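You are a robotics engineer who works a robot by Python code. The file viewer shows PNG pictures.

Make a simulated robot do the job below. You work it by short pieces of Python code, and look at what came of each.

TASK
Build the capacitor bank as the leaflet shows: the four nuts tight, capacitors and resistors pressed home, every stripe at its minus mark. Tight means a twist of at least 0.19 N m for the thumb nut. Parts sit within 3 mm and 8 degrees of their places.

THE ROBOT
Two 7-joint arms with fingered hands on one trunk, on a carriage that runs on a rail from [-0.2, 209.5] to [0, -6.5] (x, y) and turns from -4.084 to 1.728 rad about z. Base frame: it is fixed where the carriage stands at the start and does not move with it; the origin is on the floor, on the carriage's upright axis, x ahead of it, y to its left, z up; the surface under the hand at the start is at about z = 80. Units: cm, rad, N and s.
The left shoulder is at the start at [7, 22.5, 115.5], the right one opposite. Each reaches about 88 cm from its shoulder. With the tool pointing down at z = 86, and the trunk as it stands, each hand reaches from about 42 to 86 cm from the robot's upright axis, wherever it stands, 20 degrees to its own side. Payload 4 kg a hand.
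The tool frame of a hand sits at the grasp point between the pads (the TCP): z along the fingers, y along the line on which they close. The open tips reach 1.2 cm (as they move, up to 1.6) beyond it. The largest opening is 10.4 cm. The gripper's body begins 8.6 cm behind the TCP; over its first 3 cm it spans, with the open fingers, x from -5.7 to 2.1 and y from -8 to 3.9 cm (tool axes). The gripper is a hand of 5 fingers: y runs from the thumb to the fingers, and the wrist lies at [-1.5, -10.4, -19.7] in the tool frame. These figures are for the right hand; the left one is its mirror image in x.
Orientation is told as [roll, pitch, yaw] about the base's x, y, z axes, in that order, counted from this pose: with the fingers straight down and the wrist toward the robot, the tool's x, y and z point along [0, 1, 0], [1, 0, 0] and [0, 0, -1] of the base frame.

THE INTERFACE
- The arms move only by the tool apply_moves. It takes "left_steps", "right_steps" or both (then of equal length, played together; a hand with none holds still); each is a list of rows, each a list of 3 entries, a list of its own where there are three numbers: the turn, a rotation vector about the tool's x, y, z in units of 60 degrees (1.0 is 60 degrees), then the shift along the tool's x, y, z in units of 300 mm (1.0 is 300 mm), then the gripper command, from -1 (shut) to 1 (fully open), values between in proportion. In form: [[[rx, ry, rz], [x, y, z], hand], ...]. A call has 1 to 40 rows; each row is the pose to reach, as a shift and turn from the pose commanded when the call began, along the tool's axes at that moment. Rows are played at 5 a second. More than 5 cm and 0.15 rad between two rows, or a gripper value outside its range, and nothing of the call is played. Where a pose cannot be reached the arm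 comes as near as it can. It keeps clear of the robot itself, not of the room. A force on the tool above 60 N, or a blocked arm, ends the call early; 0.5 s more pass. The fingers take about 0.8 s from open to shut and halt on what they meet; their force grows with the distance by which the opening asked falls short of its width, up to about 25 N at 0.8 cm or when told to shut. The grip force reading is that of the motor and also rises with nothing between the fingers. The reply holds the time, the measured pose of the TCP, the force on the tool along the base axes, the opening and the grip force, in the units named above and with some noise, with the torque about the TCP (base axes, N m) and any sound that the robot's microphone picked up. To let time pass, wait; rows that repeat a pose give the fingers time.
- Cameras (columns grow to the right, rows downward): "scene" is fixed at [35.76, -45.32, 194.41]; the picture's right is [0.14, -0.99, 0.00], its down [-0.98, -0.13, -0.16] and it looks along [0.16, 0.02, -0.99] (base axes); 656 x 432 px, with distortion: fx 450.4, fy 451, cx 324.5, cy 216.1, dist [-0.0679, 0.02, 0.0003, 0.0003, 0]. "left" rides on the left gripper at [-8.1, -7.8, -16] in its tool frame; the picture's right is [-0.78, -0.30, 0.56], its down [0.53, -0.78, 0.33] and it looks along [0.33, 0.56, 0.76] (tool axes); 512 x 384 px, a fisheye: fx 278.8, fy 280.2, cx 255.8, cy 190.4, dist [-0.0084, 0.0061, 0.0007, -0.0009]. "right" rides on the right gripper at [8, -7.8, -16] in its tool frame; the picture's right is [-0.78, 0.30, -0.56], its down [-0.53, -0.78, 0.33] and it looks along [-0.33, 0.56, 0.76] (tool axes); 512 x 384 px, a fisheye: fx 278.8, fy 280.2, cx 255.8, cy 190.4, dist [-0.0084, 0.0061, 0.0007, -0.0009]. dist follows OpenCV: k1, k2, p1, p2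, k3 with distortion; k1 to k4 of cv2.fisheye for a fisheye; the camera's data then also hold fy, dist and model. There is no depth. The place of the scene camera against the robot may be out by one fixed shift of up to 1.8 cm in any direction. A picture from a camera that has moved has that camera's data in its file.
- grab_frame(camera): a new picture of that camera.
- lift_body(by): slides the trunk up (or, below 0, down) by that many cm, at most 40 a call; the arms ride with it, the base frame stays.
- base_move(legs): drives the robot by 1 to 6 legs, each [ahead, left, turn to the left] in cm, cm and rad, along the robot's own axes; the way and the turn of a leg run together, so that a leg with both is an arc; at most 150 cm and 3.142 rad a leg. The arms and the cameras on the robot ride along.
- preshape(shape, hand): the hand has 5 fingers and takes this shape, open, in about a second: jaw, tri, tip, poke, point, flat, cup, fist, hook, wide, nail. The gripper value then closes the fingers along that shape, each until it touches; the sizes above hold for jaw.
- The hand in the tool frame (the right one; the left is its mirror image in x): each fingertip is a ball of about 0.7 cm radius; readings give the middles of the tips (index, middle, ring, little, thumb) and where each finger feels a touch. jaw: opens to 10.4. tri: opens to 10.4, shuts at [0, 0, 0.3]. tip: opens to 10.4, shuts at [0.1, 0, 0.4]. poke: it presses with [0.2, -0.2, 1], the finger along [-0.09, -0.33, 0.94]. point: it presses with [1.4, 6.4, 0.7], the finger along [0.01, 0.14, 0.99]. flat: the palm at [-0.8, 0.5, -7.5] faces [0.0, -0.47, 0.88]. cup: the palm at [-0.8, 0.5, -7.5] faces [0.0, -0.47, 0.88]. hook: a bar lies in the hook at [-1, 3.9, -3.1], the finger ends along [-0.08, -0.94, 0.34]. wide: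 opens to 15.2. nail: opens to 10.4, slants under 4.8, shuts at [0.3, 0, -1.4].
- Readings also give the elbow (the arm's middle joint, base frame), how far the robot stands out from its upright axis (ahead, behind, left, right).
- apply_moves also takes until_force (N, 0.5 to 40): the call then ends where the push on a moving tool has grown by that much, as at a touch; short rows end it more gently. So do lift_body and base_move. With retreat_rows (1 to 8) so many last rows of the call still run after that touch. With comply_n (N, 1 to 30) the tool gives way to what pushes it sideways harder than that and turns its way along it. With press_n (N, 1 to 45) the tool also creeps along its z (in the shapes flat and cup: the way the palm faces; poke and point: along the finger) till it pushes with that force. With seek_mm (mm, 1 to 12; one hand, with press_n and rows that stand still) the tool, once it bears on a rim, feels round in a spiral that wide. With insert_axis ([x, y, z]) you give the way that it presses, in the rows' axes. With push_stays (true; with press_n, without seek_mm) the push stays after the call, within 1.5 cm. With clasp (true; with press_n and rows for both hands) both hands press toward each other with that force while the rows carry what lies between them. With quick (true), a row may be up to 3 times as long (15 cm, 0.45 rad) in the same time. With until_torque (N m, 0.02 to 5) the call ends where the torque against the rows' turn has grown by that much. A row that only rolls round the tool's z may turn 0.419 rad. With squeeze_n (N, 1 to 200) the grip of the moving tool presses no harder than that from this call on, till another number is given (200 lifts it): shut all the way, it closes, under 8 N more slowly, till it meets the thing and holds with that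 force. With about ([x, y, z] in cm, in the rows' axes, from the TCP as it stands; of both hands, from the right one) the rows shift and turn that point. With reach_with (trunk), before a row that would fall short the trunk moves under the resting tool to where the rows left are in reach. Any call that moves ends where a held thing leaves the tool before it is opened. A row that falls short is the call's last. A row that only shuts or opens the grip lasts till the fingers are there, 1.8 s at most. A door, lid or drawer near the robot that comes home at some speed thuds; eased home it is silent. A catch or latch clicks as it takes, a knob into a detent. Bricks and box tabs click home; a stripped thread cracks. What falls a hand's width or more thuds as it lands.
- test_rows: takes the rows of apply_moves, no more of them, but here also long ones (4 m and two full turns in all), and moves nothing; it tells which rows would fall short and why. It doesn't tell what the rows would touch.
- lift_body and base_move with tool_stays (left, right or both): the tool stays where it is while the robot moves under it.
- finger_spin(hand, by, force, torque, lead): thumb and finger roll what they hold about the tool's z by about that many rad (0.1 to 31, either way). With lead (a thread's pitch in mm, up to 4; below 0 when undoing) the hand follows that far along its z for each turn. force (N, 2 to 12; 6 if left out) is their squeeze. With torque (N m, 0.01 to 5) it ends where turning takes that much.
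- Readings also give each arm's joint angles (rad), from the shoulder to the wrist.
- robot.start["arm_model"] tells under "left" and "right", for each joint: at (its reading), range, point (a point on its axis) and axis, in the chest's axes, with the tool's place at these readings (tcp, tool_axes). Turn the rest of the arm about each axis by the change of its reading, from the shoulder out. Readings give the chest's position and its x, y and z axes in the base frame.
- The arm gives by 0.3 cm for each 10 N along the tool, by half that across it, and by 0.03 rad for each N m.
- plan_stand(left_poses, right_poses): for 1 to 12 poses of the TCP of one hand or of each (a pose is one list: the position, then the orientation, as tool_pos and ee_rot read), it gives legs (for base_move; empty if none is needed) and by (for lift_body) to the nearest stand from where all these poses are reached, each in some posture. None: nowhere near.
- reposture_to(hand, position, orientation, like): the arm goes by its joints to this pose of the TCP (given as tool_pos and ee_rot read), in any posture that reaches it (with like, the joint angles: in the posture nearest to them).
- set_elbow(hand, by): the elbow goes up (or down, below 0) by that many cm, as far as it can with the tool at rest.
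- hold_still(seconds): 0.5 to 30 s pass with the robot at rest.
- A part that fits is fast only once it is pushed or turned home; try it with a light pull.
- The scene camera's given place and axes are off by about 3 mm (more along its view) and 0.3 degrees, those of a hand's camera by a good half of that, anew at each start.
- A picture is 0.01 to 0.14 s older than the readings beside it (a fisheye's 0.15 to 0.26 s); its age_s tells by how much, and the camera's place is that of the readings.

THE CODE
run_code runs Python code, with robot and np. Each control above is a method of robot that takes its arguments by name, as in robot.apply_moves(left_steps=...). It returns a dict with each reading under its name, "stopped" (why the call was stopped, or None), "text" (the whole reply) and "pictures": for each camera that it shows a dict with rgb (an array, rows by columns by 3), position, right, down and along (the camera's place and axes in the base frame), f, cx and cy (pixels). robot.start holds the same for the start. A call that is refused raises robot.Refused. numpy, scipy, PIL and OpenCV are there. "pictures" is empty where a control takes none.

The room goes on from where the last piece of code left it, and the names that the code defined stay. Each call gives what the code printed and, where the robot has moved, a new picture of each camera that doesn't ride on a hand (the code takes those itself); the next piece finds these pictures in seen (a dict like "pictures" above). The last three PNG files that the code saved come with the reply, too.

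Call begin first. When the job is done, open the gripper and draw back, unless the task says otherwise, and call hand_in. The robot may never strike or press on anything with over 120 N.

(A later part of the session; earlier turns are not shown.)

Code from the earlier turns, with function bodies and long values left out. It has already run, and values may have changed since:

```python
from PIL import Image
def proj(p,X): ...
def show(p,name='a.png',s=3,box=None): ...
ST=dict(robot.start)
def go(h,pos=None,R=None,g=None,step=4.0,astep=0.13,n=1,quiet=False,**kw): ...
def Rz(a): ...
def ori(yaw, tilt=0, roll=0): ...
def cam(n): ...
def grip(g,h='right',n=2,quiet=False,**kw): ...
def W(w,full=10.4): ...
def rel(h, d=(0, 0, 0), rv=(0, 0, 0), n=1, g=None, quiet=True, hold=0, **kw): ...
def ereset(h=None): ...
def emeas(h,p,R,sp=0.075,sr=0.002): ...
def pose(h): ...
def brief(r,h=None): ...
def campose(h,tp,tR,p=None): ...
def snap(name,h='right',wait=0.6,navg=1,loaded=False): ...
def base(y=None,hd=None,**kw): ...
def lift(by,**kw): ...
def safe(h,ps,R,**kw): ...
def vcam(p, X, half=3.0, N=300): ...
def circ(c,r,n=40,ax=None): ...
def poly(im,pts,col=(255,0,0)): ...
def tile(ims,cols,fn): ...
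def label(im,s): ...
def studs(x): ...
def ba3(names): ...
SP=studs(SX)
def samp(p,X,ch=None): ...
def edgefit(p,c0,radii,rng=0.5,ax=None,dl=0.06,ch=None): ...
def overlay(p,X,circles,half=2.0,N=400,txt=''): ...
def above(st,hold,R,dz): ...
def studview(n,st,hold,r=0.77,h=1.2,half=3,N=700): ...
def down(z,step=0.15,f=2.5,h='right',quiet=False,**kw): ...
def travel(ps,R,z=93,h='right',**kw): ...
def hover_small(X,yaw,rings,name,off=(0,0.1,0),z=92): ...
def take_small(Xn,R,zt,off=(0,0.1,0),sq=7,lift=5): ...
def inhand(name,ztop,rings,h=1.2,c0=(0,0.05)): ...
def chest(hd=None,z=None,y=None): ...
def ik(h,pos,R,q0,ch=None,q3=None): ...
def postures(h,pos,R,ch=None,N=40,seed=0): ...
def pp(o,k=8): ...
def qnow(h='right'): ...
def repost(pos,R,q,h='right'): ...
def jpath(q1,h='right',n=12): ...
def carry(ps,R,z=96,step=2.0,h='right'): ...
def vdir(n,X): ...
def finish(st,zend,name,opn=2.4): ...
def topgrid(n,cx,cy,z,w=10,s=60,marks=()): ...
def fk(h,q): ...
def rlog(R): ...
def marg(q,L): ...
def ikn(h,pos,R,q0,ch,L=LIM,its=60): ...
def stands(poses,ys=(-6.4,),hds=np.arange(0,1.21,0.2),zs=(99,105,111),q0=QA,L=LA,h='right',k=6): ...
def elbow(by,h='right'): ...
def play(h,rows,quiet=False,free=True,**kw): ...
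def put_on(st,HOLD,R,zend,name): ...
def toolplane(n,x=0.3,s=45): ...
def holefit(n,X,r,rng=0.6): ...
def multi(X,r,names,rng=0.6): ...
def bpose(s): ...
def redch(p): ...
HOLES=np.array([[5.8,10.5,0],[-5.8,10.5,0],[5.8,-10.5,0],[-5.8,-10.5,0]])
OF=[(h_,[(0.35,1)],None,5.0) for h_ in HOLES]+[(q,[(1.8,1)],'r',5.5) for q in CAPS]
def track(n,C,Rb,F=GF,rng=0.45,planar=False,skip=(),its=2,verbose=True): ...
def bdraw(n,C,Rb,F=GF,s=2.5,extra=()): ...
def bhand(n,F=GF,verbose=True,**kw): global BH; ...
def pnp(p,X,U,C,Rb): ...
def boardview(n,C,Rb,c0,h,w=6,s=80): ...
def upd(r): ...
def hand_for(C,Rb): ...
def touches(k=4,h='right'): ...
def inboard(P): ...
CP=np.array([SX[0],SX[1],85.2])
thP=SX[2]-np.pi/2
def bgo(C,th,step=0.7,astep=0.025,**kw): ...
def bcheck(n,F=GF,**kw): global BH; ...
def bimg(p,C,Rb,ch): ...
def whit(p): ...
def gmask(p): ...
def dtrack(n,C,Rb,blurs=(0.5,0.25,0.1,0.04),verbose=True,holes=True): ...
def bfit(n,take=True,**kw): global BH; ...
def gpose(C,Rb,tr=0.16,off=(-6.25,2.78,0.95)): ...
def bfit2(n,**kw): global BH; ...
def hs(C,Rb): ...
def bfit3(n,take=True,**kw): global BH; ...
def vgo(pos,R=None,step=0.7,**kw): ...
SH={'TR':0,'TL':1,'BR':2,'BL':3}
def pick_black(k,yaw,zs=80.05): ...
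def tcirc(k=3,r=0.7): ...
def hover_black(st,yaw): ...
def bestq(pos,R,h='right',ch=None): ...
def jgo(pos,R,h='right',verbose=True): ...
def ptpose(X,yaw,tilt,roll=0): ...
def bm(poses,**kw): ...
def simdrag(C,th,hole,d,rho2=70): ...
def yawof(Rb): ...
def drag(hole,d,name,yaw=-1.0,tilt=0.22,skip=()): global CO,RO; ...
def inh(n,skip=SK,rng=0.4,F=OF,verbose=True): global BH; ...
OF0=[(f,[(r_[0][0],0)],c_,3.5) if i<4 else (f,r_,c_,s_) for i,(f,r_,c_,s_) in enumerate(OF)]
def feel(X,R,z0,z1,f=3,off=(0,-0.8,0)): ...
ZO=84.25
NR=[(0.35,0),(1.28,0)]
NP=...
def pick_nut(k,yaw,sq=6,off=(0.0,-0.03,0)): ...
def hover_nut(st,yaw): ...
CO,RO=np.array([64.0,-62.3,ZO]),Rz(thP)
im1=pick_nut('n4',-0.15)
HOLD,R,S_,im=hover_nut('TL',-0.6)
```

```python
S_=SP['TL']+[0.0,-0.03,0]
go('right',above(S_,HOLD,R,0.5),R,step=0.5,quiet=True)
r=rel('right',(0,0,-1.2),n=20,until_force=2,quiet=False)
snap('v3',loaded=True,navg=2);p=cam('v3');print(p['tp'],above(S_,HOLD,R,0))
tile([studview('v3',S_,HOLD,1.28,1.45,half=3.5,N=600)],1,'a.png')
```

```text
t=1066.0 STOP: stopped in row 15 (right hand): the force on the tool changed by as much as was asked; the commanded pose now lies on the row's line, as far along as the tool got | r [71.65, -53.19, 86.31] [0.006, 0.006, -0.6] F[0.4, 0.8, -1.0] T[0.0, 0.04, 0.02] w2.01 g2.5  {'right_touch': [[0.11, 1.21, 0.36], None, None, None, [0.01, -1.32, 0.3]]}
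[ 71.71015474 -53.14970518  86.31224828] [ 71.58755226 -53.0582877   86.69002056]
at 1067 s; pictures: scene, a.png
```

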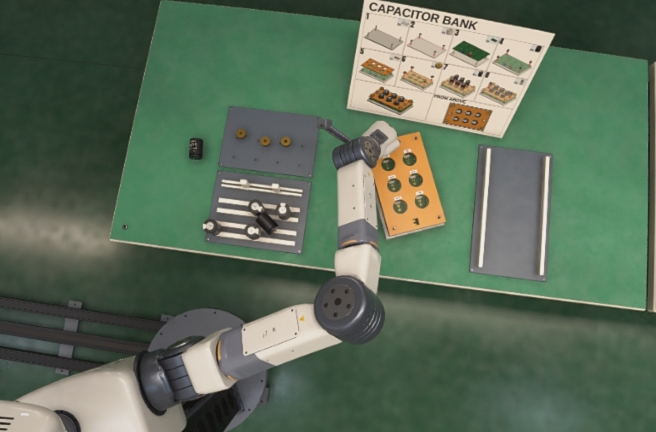

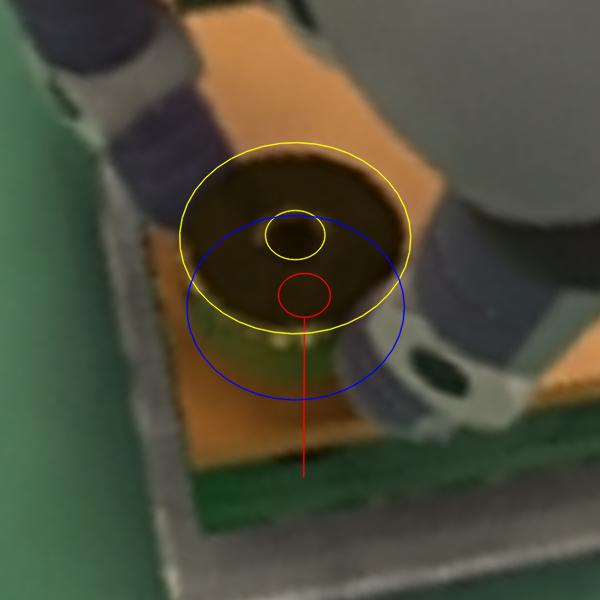

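```python
r=upd(robot.finger_spin(hand='right',by=6.3,force=6,torque=0.12,lead=1.0));print(r['text'])
ereset();snap('v4',loaded=True,navg=2)
p=cam('v4');X,s=edgefit(p,[S_[0],S_[1],86.2],NR,0.5);print(X.round(2),s)
tile([overlay(p,[S_[0],S_[1],85.5],[(X,1.25),(X,0.35)],3.5,600)],1,'a.png')
```

```text
time: 1087.1
left_tool_pos: [21.95, 46.99, 107.76]
left_ee_rot: [0.0, 0.001, 0.799]
left_contact_force: [-0.2, -0.3, 0.6]
left_torque: [0.03, 0.02, 0.01]
left_gripper_width: 10.38
left_finger_force: 0.1
left_shape: jaw
left_fingertips: [[-0.54, 5.8, 0.27], [1.12, 5.91, 0.39], [2.8, 6.01, -0.1], [4.3, 5.78, -1.87], [0.07, -5.9, 0.21]]
left_joint angles: [1.876, 1.293, -1.152, 2.066, 1.417, -1.829, 0.965]
left_elbow: [-11.52, 49.93, 109.7]
right_tool_pos: [71.6, -53.15, 86.27]
right_ee_rot: [0.006, 0.004, -0.6]
right_contact_force: [-0.7, -0.4, -0.1]
right_torque: [0.01, 0.0, -0.01]
right_gripper_width: 2.47
right_finger_force: 0.2
right_shape: tip
right_fingertips: [[0.94, 1.97, 0.38], [-0.78, -0.33, -4.56], [-2.51, -0.72, -5.47], [-3.71, -0.88, -6.22], [-0.83, -2.08, 0.4]]
right_joint angles: [0.157, 1.96, -0.654, 1.454, 1.436, -0.763, 1.093]
right_elbow: [32.38, -50.67, 117.59]
trunk travel left (down, up): [-55.1, 38.9]
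robot x, y, heading: [-0.05, -6.01, 0.505]
stands out: [125.9, 22.8, 214.3, 80.7]
chest position: [0.05, -6.36, 105.57]
chest axes: [[0.8752, 0.4838, 0.0], [-0.4838, 0.8752, 0.0], [0.0, 0.0, 1.0]]
fingers rolled: 6.336
strokes: 10
[ 71.78 -52.95  86.2 ] 8.922076454070199
at 1088 s; pictures: scene, a.png
```

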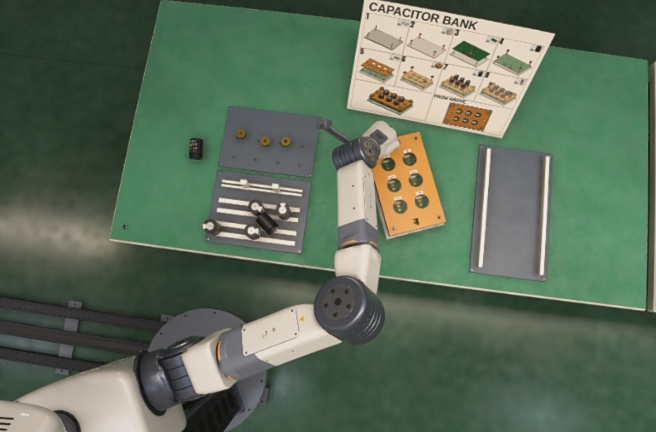

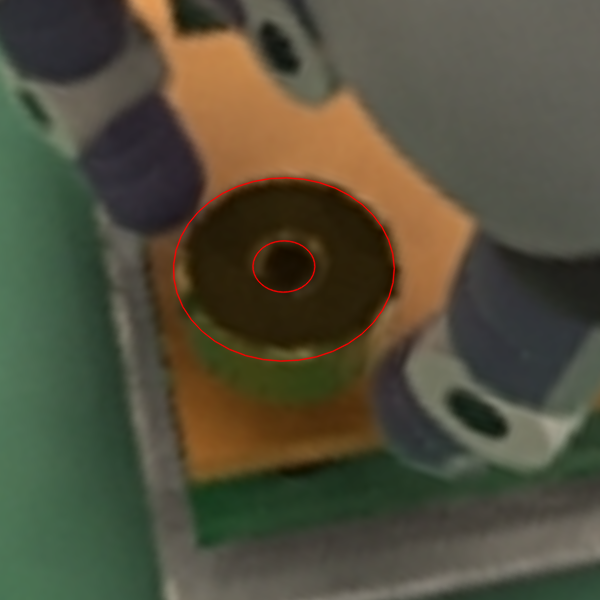

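```python
def spin(by,force=6,torque=0.12,lead=1.0):
    kw=dict(hand='right',by=by,force=force,torque=torque)
    if lead: kw['lead']=lead
    r=upd(robot.finger_spin(**kw));L=r['text'].split('\n');i=[k for k,l in enumerate(L) if l.startswith('chest axes')][0]
    print('t',r['time'] if 'time' in r else '',r['stopped'],r['right_tool_pos'],r['right_ee_rot'],r['right_contact_force'],r['right_torque'],'|',L[i+1:],[l for l in L[:i] if 'sound' in l or 'touch' in l]);ereset();return r
def nutz(st,name,z0):
    # height of the nut's top where the ray meets the stud's axis
    snap(name,loaded=True,navg=2);p=cam(name);X,s=edgefit(p,[st[0],st[1],z0],[(0.35,0),(1.25,0)],0.6)
    d=X-p['position'];t=((st[:2]-p['position'][:2])@d[:2])/(d[:2]@d[:2]);Y=p['position']+t*d
    print('nut top',Y.round(2),round(s,1));return Y[2],overlay(p,[st[0],st[1],85.3],[(X,1.25),(X,0.35)],3.5,500)
z0,im0=nutz(SP['TL'],'v4',86.2)
spin(19)
z1,im1=nutz(SP['TL'],'v5',86.0)
tile([im0,im1],2,'a.png')
```

```text
nut top [ 71.75 -52.92  86.23] 8.9
t 1139.4 the twist at the wrist rose to the torque asked for [71.66, -53.25, 85.99] [0.007, 0.005, -1.581] [0.3, -0.6, 0.1] [0.01, 0.0, -0.01] | ['fingers rolled: 12.846', 'strokes: 18', 'stopped: the twist at the wrist rose to the torque asked for'] []
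nut top [ 71.76 -53.11  85.75] 9.0
at 1140 s; pictures: scene, a.png
```

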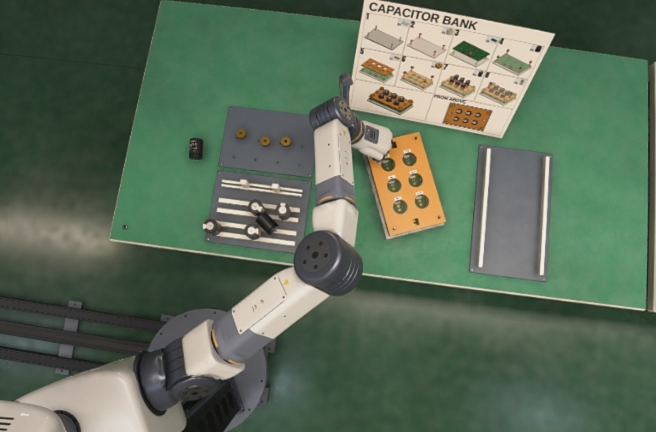

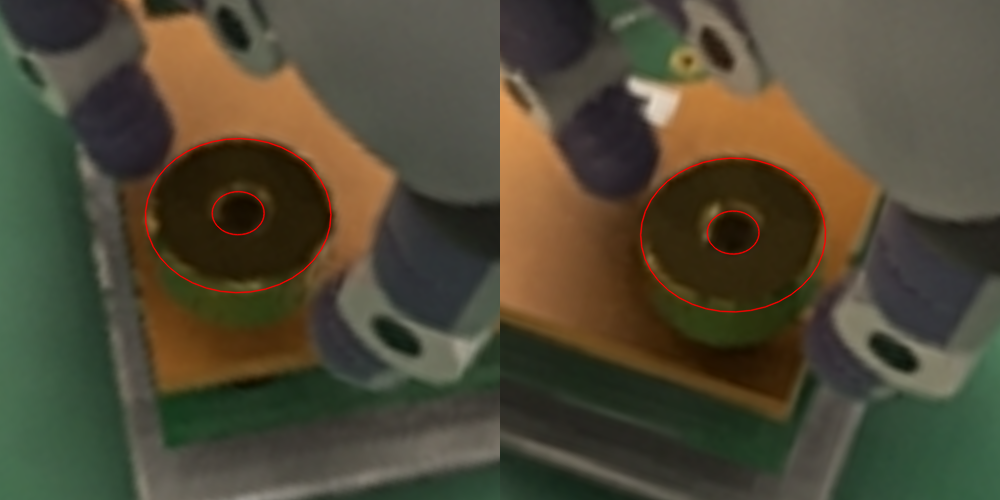

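```python
def tq(s=1.0):
    r=upd(robot.hold_still(seconds=s));return np.array(r['right_torque']),np.array(r['right_contact_force'])
def tighten(st,yaw0=-0.5,T=0.25,da=0.6,z=85.75,sq=200):
    grip(W(3.8),n=3,quiet=True)
    R=ori(yaw0);T0=np.array([st[0],st[1],z])-R@[0,-0.04,0]
    vgo(T0,R,0.3,until_force=4)
    t0,f0=tq(1.0)
    grip(-1,n=4,squeeze_n=sq)
    t1,f1=tq(0.8);print('free',t0,f0,'gripped',t1,f1)
    r=rel('right',(0,0,0),rv=(0,0,-da),n=40,until_torque=T,quiet=False)
    t2,f2=tq(1.0);print('turned to',ST['right_ee_rot'],'T',t2,'F',f2,ST.get('right_touch'),ST['right_fingertips'][0],ST['right_fingertips'][4])
SPn={'TL':np.array([71.72,-53.08,85.2])}
tighten(SPn['TL'])
```

```text
w 1.54 f 25.2 [[0.0, 1.55, 0.38], [-0.82, -0.4, -5.65], [-2.5, -0.61, -6.35], [-3.67, -0.58, -6.97], [0.12, -1.67, 0.26]] [2.8, 2.8, 0.1] {'right_touch': [[0.02, 1.09, 0.47], None, None, None, [-0.13, -1.31, 0.33]]}
free [ 0.   -0.01 -0.02] [-0.5  0.8  0. ] gripped [-0.02 -0.02  0.02] [ 2.2  2.6 -0.6]
t=1159.7 | r [71.88, -52.97, 85.91] [-0.001, -0.002, -1.092] F[9.7, -1.4, 0.5] T[-0.04, 0.05, -0.06] w0.63 g4.4  {'right_touch': [None, None, None, None, [0.32, -0.38, -0.02]]}
turned to [-0.004, -0.002, -1.092] T [-0.03 -0.02  0.03] F [ 5.1 -3.9 -0.2] None [0.3, 0.49, 0.21] [0.88, 0.6, -0.08]
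at 1161 s; pictures: scene
```

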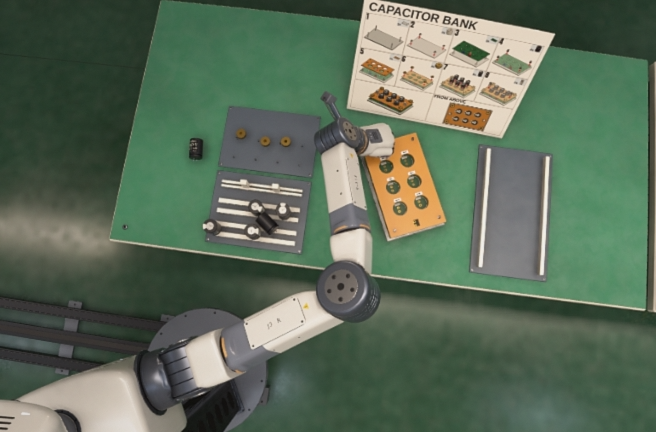

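```python
snap('v6',loaded=True,wait=0)
grip(W(4.5),n=4)
rel('right',(0,0,4),n=8,until_force=4,quiet=False)
vgo([63,-63,94],ori(-0.9),1.0)
snap('v7',navg=3);C2,R2=track('v7',CO,RO,OF0,rng=0.8,its=3,planar=True,skip=(1,));hs(C2,R2)
Image.fromarray(bdraw('v7',C2,R2,OF,extra=[(v,0.3) for v in SP.values()])).save('a.png')
tile([vcam(cam('v6'),[71.7,-53,85.5],5,600)[0]],1,'b.png')
```

```text
w 4.61 f 0.1 [[-0.03, 2.97, 0.44], [-0.94, -0.43, -4.75], [-2.54, -0.69, -5.57], [-3.53, -0.87, -6.23], [0.07, -3.09, 0.31]] [0.1, -0.9, 0.1] {}
t=1165.0 | r [71.69, -52.81, 89.92] [-0.004, -0.002, -1.092] F[-0.1, -0.2, -0.7] T[-0.02, 0.02, -0.03] w4.57 g0.1  
v7 C [ 63.5  -61.95  84.25] rpy [-0.     -0.     -1.1368] n 7 inl 7 med err 0.12 [0, 3]
   hole-stud [[-0.45, 0.94, -0.99], [-1.01, 0.67, -0.99], [-0.02, -0.09, -0.99], [-0.57, -0.35, -0.99]]
at 1169 s; pictures: scene, a.png, b.png
```

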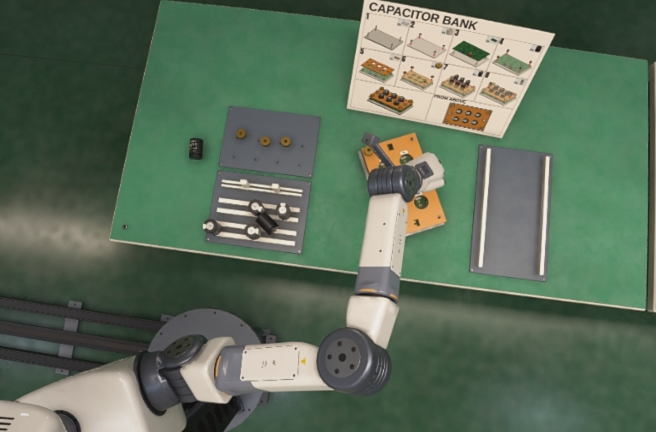

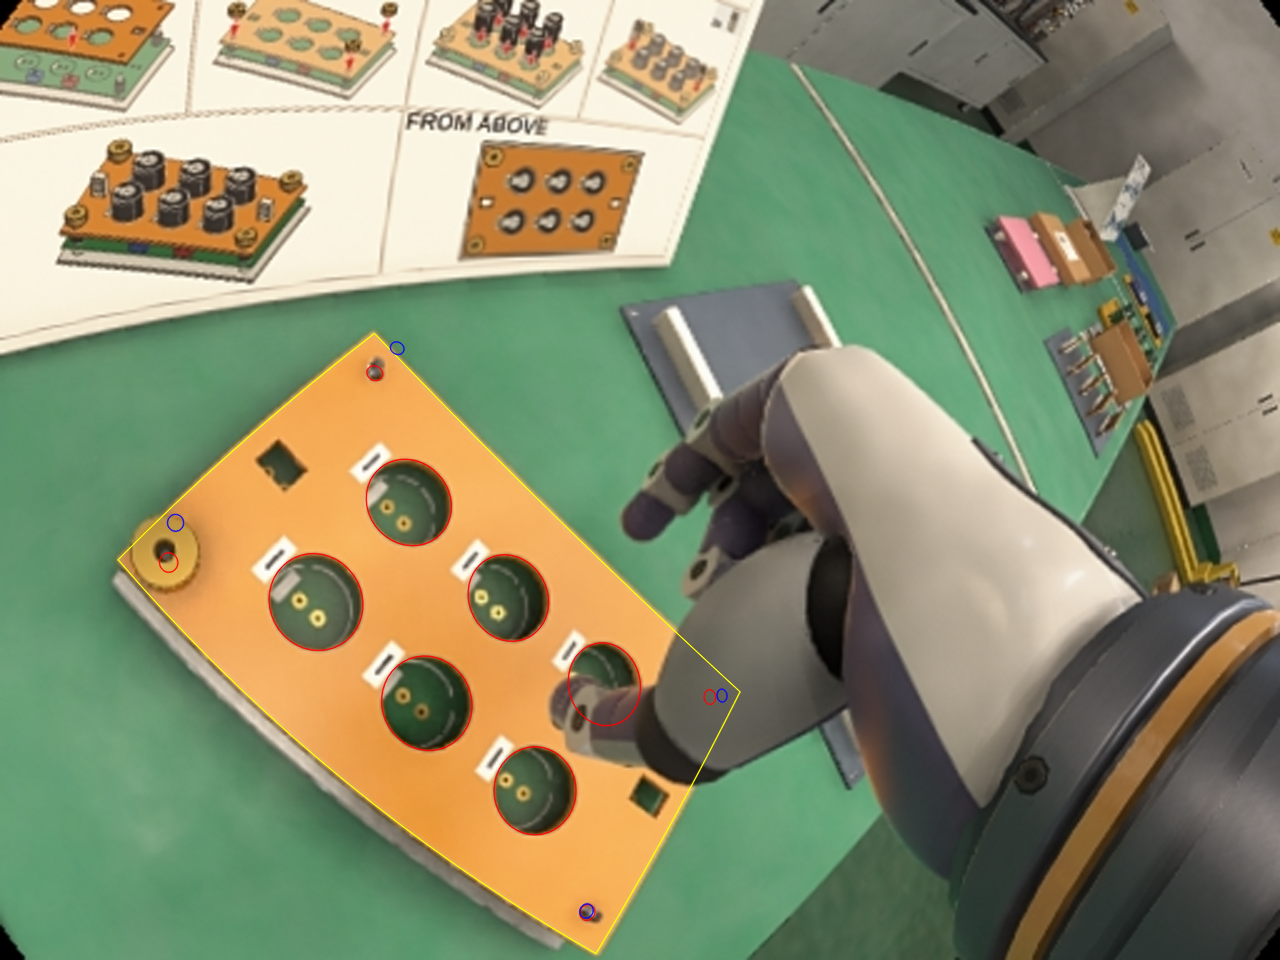

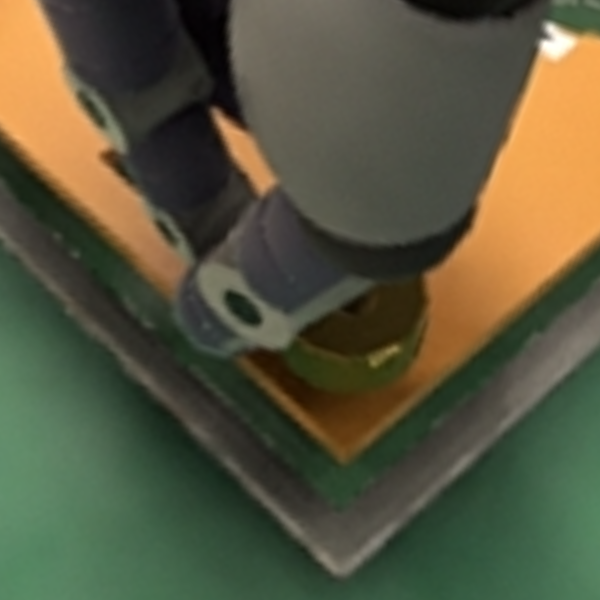

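```python
SP0={k:v.copy() for k,v in SP.items()}
def setplate(C,Rb):
    global CO,RO,thP,CP
    CO=np.array([C[0],C[1],ZO]);thP=yawof(Rb);RO=Rz(thP);CP=np.array([C[0],C[1],85.22])
    for k,i in SH.items(): SP[k]=CP+RO@HOLES[i]
vgo([66,-66,92],ori(-0.5),1.0)
snap('v8',navg=3);C3,R3=track('v8',C2,R2,OF0,rng=0.3,its=3,planar=True,skip=(1,))
setplate((C2+C3)/2,Rz((yawof(R2)+yawof(R3))/2));print(SP)
im1=pick_nut('n3',-0.3)
HOLD,R,S_,im=hover_nut('BR',-0.7);tile([im1,im],2,'a.png')
```

```text
v8 C [ 63.42 -61.95  84.25] rpy [-0.     -0.     -1.1354] n 8 inl 6 med err 0.34 []
{'TL': array([ 70.53966306, -52.2699425 ,  85.22      ]), 'TR': array([ 75.42499177, -62.79104336,  85.22      ]), 'BR': array([ 56.37817123, -71.63517291,  85.22      ]), 'BL': array([ 51.49284253, -61.11407204,  85.22      ])}
jgo None [71.65, -30.86, 92.89] [-0.173  2.068 -0.042  1.759  1.389 -0.974  1.25 ] [35.54, -46.73, 121.33]
n3 [ 71.56 -30.85  81.9 ] 9.6 [[-0.06, 2.77, 0.47], [-0.92, -0.43, -4.77], [-2.54, -0.69, -5.57], [-3.7, -0.76, -6.2], [-0.03, -2.63, 0.3]]
w 2.16 f 6.0 [[0.07, 1.85, 0.34], [-0.84, -0.41, -5.54], [-2.5, -0.7, -6.28], [-3.62, -0.79, -6.74], [-0.01, -1.73, 0.22]] [-0.6, -1.0, -0.6] {'right_touch': [[-0.02, 1.33, 0.44], None, None, None, [0.04, -1.11, 0.3]]}
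jgo None [56.42, -71.73, 92.99] [ 1.107  2.183 -1.302  1.375  1.538 -0.93   0.536] [17.04, -55.75, 114.16]
in hand [-0.18  0.25  0.  ] 8.3 [[-0.01, 1.23, 0.4], None, None, None, [0.08, -1.19, 0.22]]
touch mid [0.05 0.12 0.36]
v2 C [ 63.54 -61.99  84.25] rpy [-0.     -0.     -1.1378] n 6 inl 6 med err 0.17 []
stud by plate [ 0.07 -0.02 -0.  ]
at 1195 s; pictures: scene, a.png
```

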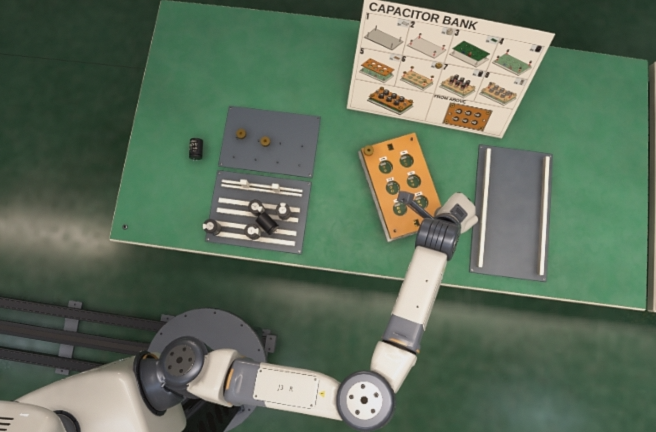

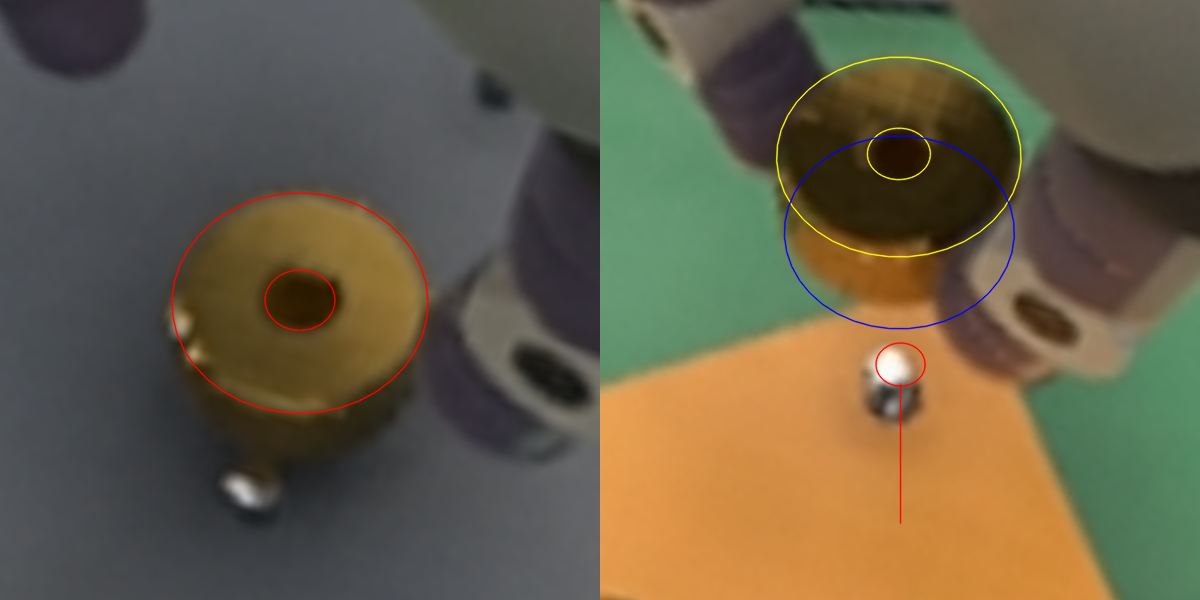

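```python
def vr(n,X):
    z=np.array(X,float)-cam(n)['position'];x=np.cross(z,[0,0,1.]);x/=np.linalg.norm(x);return x,np.cross([0,0,1.],x)
def set_nut(S_,HOLD,R):
    go('right',above(S_,HOLD,R,0.5),R,step=0.5,quiet=True)
    r=rel('right',(0,0,-1.2),n=20,until_force=2,quiet=False)
    snap('v3',loaded=True,navg=2);p=cam('v3');print('sunk',(p['tp']-above(S_,HOLD,R,0)).round(2))
    return studview('v3',S_,HOLD,1.28,1.6,half=3.5,N=600)
xr,xa=vr('v2',S_);S_=SP['BR']-0.09*xr;HOLD=np.array([0,0.11,1.45])
im=set_nut(S_,HOLD,R);tile([im],1,'a.png')
```

```text
t=1200.3 | r [56.37, -71.4, 86.01] [0.001, 0.002, -0.699] F[0.3, 2.2, -0.7] T[0.01, -0.03, -0.01] w2.04 g5.8  {'right_touch': [[0.03, 1.34, 0.32], None, None, None, [0.13, -0.98, 0.32]]}
sunk [ 0.05  0.16 -0.71]
at 1201 s; pictures: scene, a.png
```

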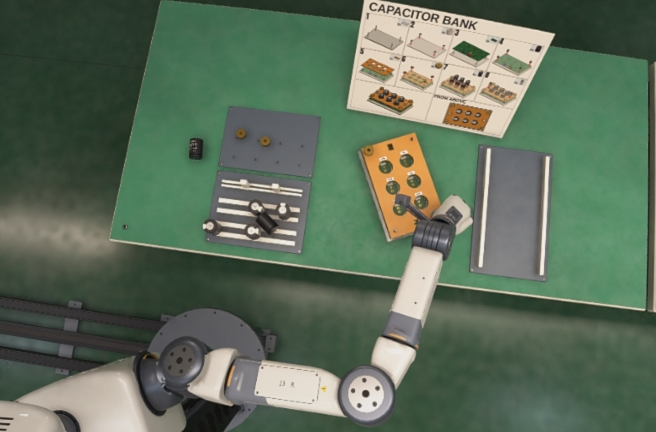

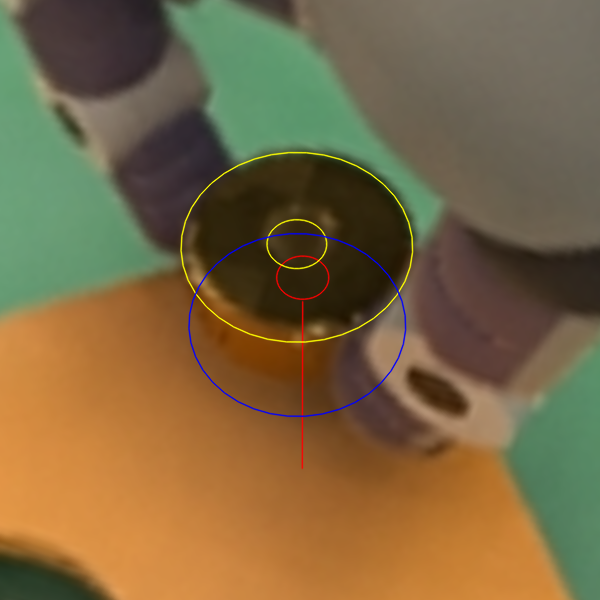

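```python
rel('right',(0.0,0.08,0),n=1)
r=rel('right',(0,0,-0.3),n=8,until_force=2,quiet=False)
spin(6.3,torque=0.06,lead=1.5)
z0,im0=nutz(SP['BR'],'v4',86.1)
tile([im0],1,'a.png')
```

```text
t=1202.6 STOP: stopped in row 4 (right hand): the force on the tool changed by as much as was asked; the commanded pose now lies on the row's line, as far along as the tool got | r [56.37, -71.35, 85.98] [0.001, 0.002, -0.699] F[0.3, -0.5, 0.7] T[-0.01, 0.01, 0.04] w2.03 g6.0  {'right_touch': [[0.03, 1.29, 0.43], None, None, None, [0.15, -1.11, 0.22]]}
t 1223.1 None [56.39, -71.38, 85.88] [0.001, 0.002, -0.699] [-0.5, -0.7, 0.0] [-0.02, -0.01, 0.01] | ['fingers rolled: 6.37', 'strokes: 10'] []
nut top [ 56.5  -71.63  86.06] 8.9
at 1224 s; pictures: scene, a.png
```

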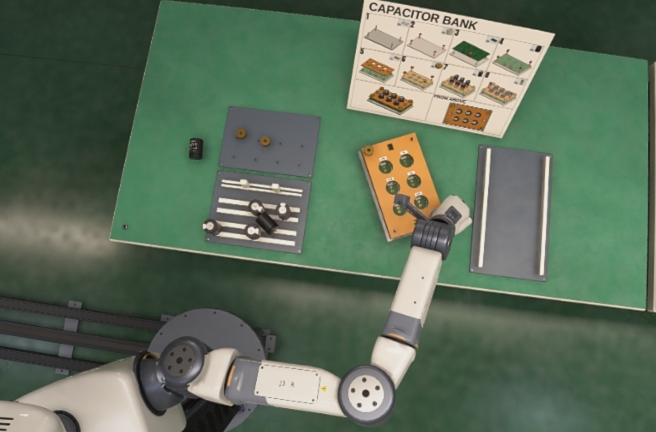

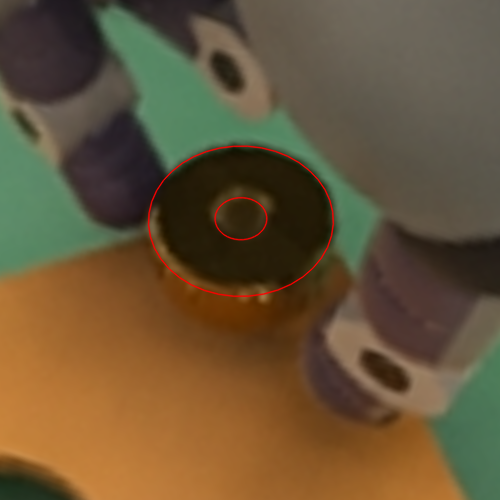

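```python
spin(19,torque=0.06,lead=1.0)
z0,im0=nutz(SP['BR'],'v4',85.8)
tile([im0],1,'a.png')
```

```text
t 1256.2 the twist at the wrist rose to the torque asked for [56.45, -71.35, 85.7] [0.001, 0.002, -0.699] [0.1, -0.1, 0.2] [-0.03, -0.02, -0.03] | ['fingers rolled: 10.21', 'strokes: 15', 'stopped: the twist at the wrist rose to the torque asked for'] []
nut top [ 56.5  -71.63  85.79] 8.0
at 1257 s; pictures: scene, a.png
```

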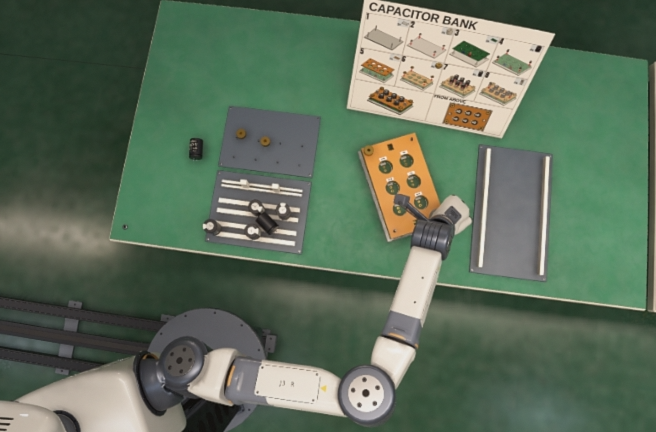

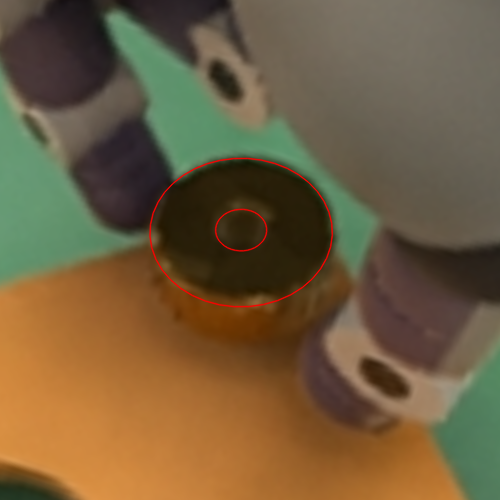

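```python
grip(W(3.9),quiet=True);vgo(pose('right')[0]*[1,1,0]+[0,0,89],step=0.6);vgo(pose('right')[0]*[1,1,0]+[0,0,93],step=1.2)
NP['n2']=np.array([70.8,-25.4,82.1]);NP['n1']=np.array([72.0,-18.77,82.1])
def hover_nut(st,yaw,zt=-0.05):
    R=ori(yaw);H0=np.array([0,0.0,1.45])
    jgo([SP[st][0],SP[st][1],93],R);vgo(above(SP[st],H0,R,2.6),R)
    Hv,im=inhand('v2',zt,NR,1.5,c0=(0,0));T=touches(3);print('touch mid',np.nanmean(T[[0,4]],0).round(2))
    HOLD=Hv.copy();S_=SP[st].copy()
    try:
        C,Rb=track('v2',CO,RO,OF0,rng=0.3,planar=True,skip=(0,1,2,3));S2=C+Rb@HOLES[SH[st]];d=(S2-S_)*[1,1,0];print('stud by plate',d.round(2))
    except Exception as e: print('no plate fit')
    return HOLD,R,S_,studview('v2',S_,HOLD,1.28,1.5,half=3.5,N=600)
im1=pick_nut('n2',-0.2)
HOLD,R,S_,im=hover_nut('TR',-0.7);tile([im1,im],2,'a.png')
```

```text
jgo None [70.75, -25.44, 92.94] [-0.281  2.096  0.096  1.813  1.379 -0.972  1.272] [37.02, -45.09, 121.9]
n2 [ 70.81 -25.43  82.1 ] 8.6 [[0.05, 2.7, 0.37], [-0.9, -0.27, -4.7], [-2.5, -0.7, -5.45], [-3.64, -0.76, -6.15], [0.04, -2.76, 0.26]]
w 1.96 f 3.3 [[-0.06, 1.67, 0.4], [-0.86, -0.28, -5.32], [-2.41, -0.74, -6.01], [-3.59, -0.83, -6.69], [-0.02, -1.93, 0.32]] [0.1, -1.3, -1.0] {'right_touch': [[-0.1, 1.17, 0.39], None, None, None, [-0.26, -1.32, 0.23]]}
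jgo None [75.39, -62.75, 93.02] [-0.202  1.983 -0.405  0.942  1.895 -0.803  0.641] [36.26, -47.92, 117.76]
in hand [ 0.07 -0.03 -0.05] 7.9 [[-0.09, 1.21, 0.44], None, None, None, [-0.18, -1.29, 0.28]]
touch mid [-0.15 -0.01  0.36]
v2 C [ 63.58 -61.83  84.25] rpy [-0.      0.     -1.1374] n 3 inl 3 med err 0.22 []
stud by plate [ 0.12  0.1  -0.  ]
at 1286 s; pictures: scene, a.png
```

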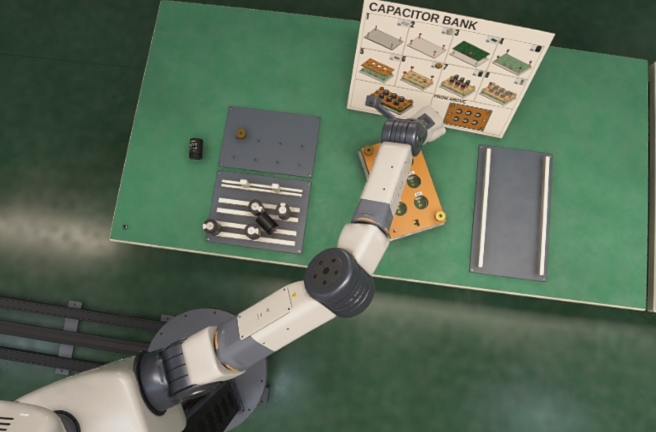

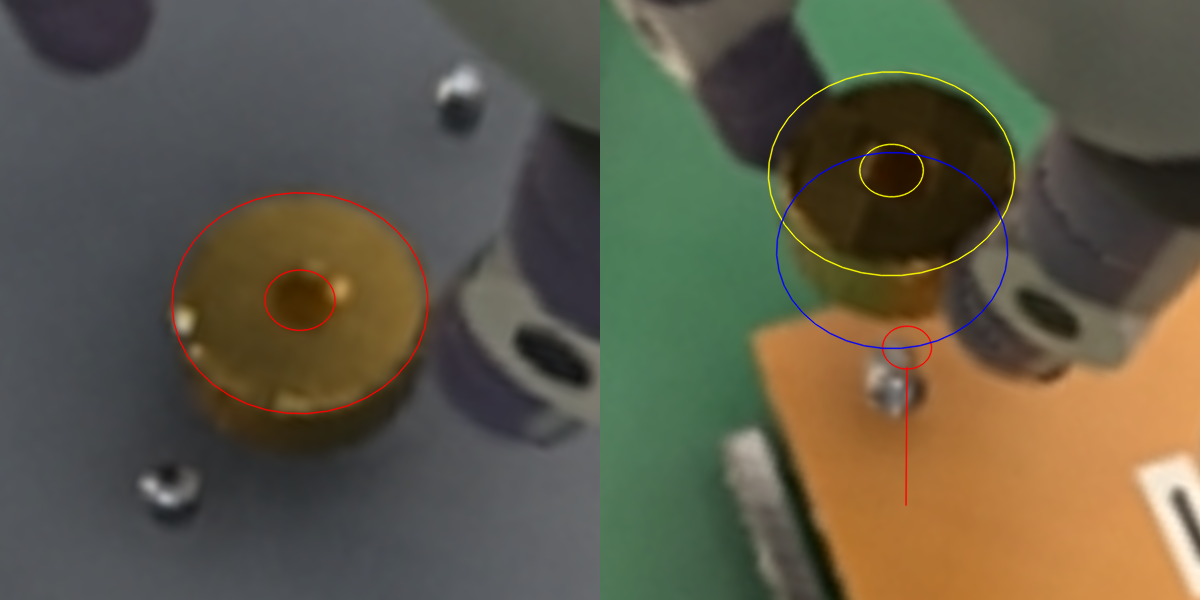

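```python
S_=SP['TR']+[0.12,0.10,0];HOLD=np.array([-0.02,-0.05,1.4])
im=set_nut(S_,HOLD,R);tile([im],1,'a.png')
z=cam('v3')['tp'][2];F=ST['right_contact_force'];print(z,F)
if z<86.45 and np.hypot(F[0],F[1])<2:
    spin(6.3,torque=0.06,lead=1.7)
    z0,im0=nutz(S_,'v4',86.1);tile([im0],1,'b.png')
```

```text
t=1290.3 STOP: stopped in row 11 (right hand): the force on the tool changed by as much as was asked; the commanded pose now lies on the row's line, as far along as the tool got | r [75.48, -62.78, 86.64] [0.004, 0.002, -0.698] F[2.9, 0.7, -1.4] T[-0.02, -0.01, -0.02] w1.47 g3.0  {'right_touch': [[-0.12, 1.14, 0.48], None, None, None, [-0.04, -1.32, 0.31]]}
sunk [-0.05 -0.06  0.02]
86.6406379866455 [2.5, 0.8, -0.7]
at 1291 s; pictures: scene, a.png
```

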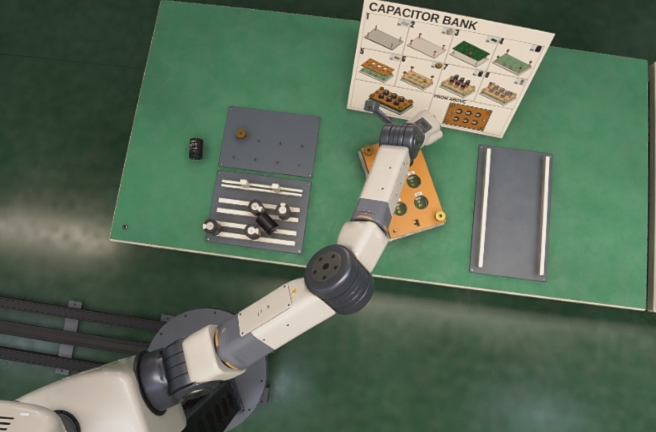

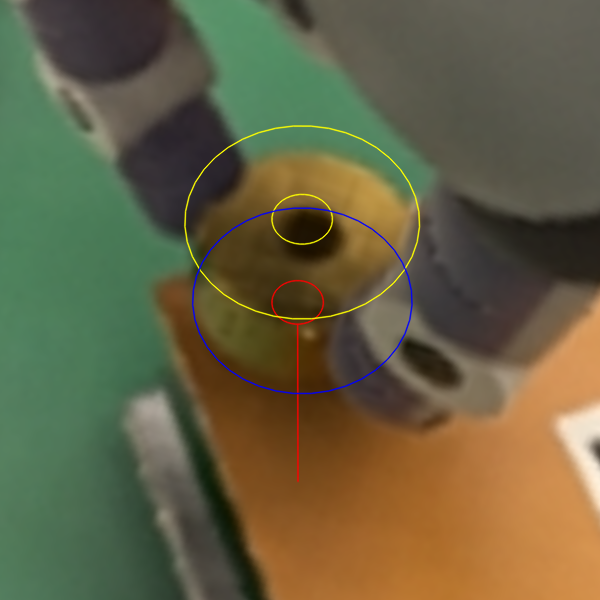

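```python
snap('v5',loaded=True,navg=4);p=cam('v5');brief(ST,'right');print(ST['right_fingertips'])
im,to,back=vcam(p,[S_[0],S_[1],85.7],2.5,800)
im=np.clip(im.astype(float)*1.5,0,255).astype(np.uint8)
poly(im,to([S_+[0,0,0],S_+[0,0,-1]]))
tile([im],1,'a.png')
try:
    C,Rb=track('v5',CO,RO,OF0,rng=0.4,planar=True,skip=(0,1,2,3));print(C+Rb@HOLES[0])
except Exception as e: print(e)
```

```text
t=1291.5 | r [75.45, -62.79, 86.63] [0.003, 0.004, -0.698] F[1.6, 0.4, -1.4] T[-0.01, 0.02, -0.02] w1.56 g5.7  {'right_mean force': [1.95, 0.95, -1.43], 'right_touch': [[0.05, 1.22, 0.48], None, None, None, [0.03, -1.2, 0.28]]}
[[0.12, 1.54, 0.48], [-0.79, -0.19, -5.8], [-2.5, -0.36, -6.41], [-3.72, -0.48, -7.02], [0.1, -1.68, 0.24]]
v5 C [ 63.48 -61.94  84.25] rpy [-0.     -0.     -1.1386] n 3 inl 3 med err 0.1 []
[ 75.44891385 -62.80917651  84.24996803]
at 1291 s; pictures: scene, a.png
```

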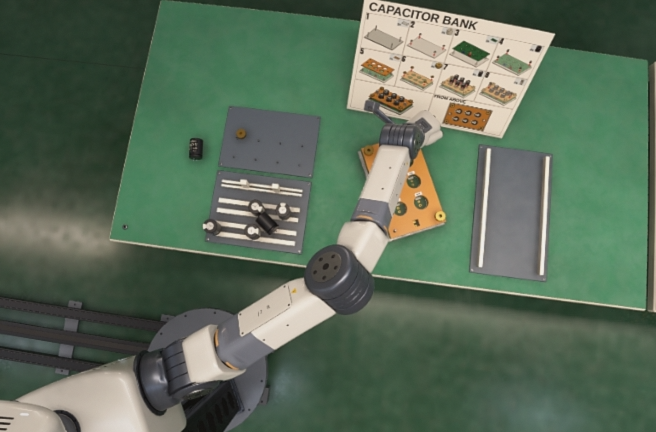

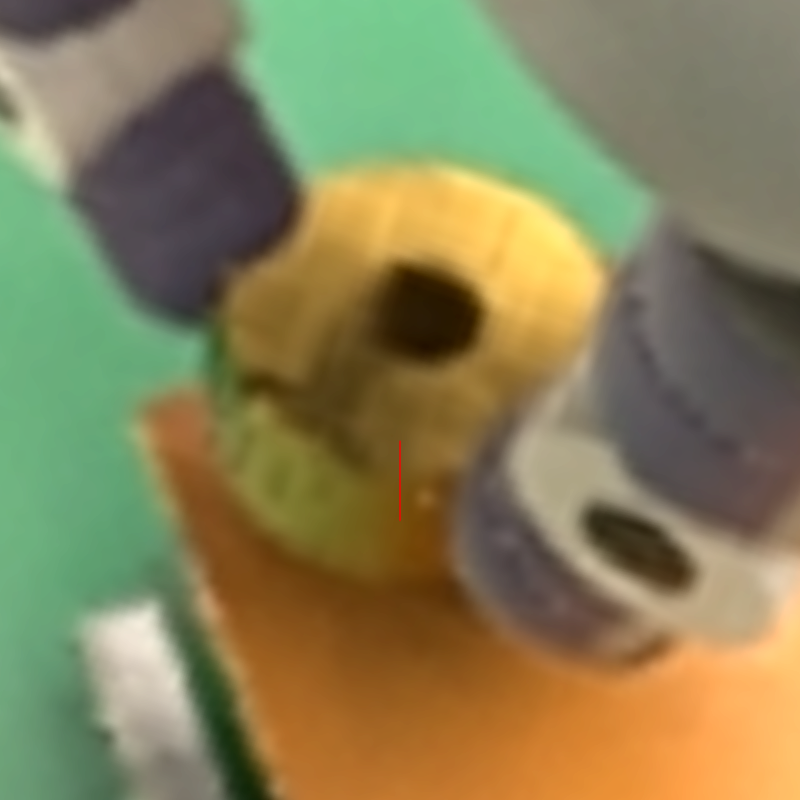

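```python
grip(W(2.0),n=2);grip(W(2.7),n=3)
snap('v5',loaded=True,navg=4);p=cam('v5');brief(ST,'right')
im,to,back=vcam(p,[S_[0],S_[1],85.7],2.5,800)
im=np.clip(im.astype(float)*1.5,0,255).astype(np.uint8)
poly(im,to([S_+[0,0,0],S_+[0,0,-1]]))
tile([im],1,'a.png');z0,im0=nutz(S_,'v4',86.3)
```

```text
w 2.04 f 0.1 [[0.08, 1.83, 0.36], [-0.79, -0.19, -5.8], [-2.5, -0.36, -6.41], [-3.72, -0.48, -7.02], [0.06, -1.87, 0.29]] [0.5, 0.1, -0.3] {}
w 2.64 f 0.0 [[0.08, 2.07, 0.45], [-1.02, -0.4, -4.76], [-2.49, -0.68, -5.62], [-3.58, -0.81, -6.27], [-0.06, -2.18, 0.28]] [0.2, 0.1, 0.5] {}
t=1294.1 | r [75.33, -62.68, 86.78] [0.004, 0.004, -0.698] F[0.5, 0.2, -0.2] T[0.02, -0.01, -0.02] w2.64 g0.0  {'right_mean force': [-0.11, -0.01, -0.03]}
nut top [ 75.51 -62.69  86.28] 8.8
at 1295 s; pictures: scene, a.png
```

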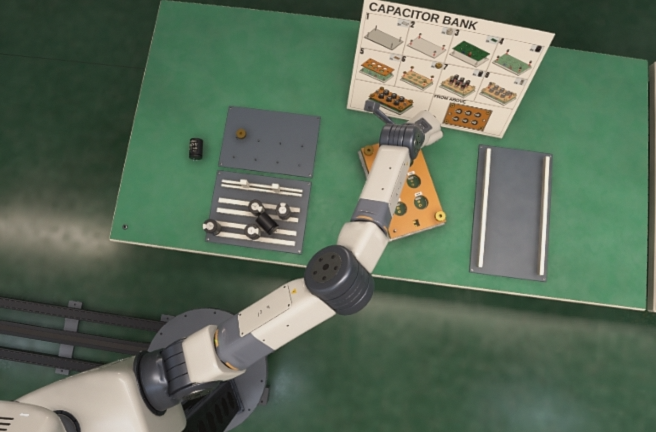

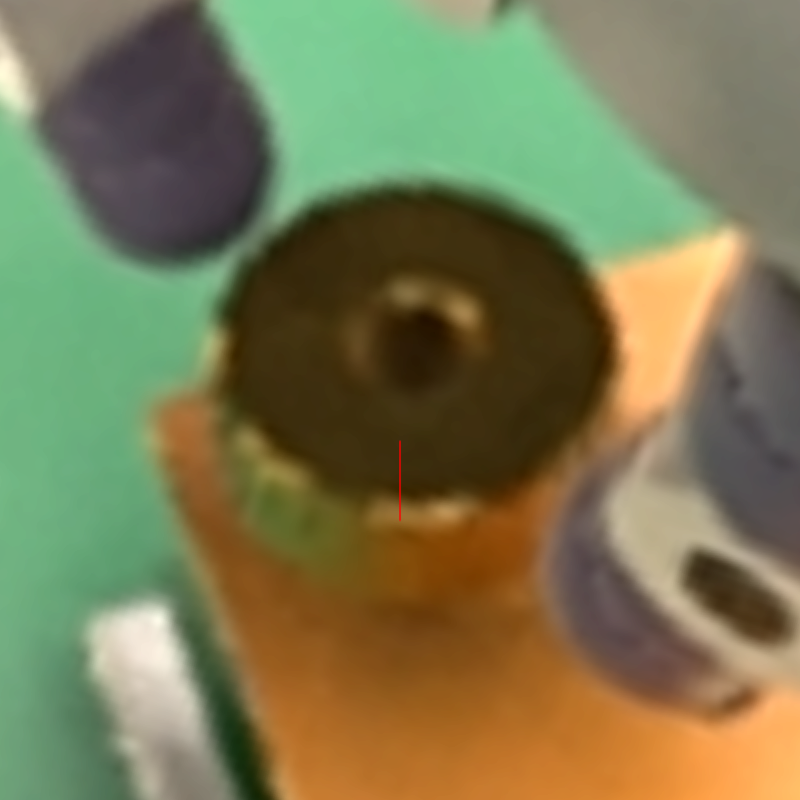

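```python
grip(W(3.2),n=2,quiet=True)
go('right',[75.48,-62.72,86.1],R,step=0.2,until_force=2)
spin(6.3,torque=0.06,lead=1.5)
z0,im0=nutz(S_,'v4',86.1)
if z0<86.22:
    spin(19,torque=0.06,lead=1.5)
z1,im1=nutz(S_,'v5',85.8);tile([im0,im1],2,'a.png')
```

```text
t=1296.6 | r [75.47, -62.72, 86.19] [-0.004, -0.003, -0.7] F[-0.2, -0.2, -0.3] T[-0.04, -0.01, 0.01] w2.86 g0.0  
t 1319.2 None [75.57, -62.69, 85.97] [-0.004, -0.003, -0.7] [0.4, 0.2, 0.0] [-0.03, -0.02, 0.01] | ['fingers rolled: 6.318', 'strokes: 10'] []
nut top [ 75.55 -62.69  86.09] 8.7
t 1352.1 the twist at the wrist rose to the torque asked for [75.57, -62.8, 85.84] [-0.002, -0.006, -0.704] [0.1, 0.7, -0.4] [0.02, 0.0, 0.0] | ['fingers rolled: 10.507', 'strokes: 15', 'stopped: the twist at the wrist rose to the torque asked for'] []
nut top [ 75.54 -62.69  86.01] 8.4
at 1353 s; pictures: scene, a.png
```

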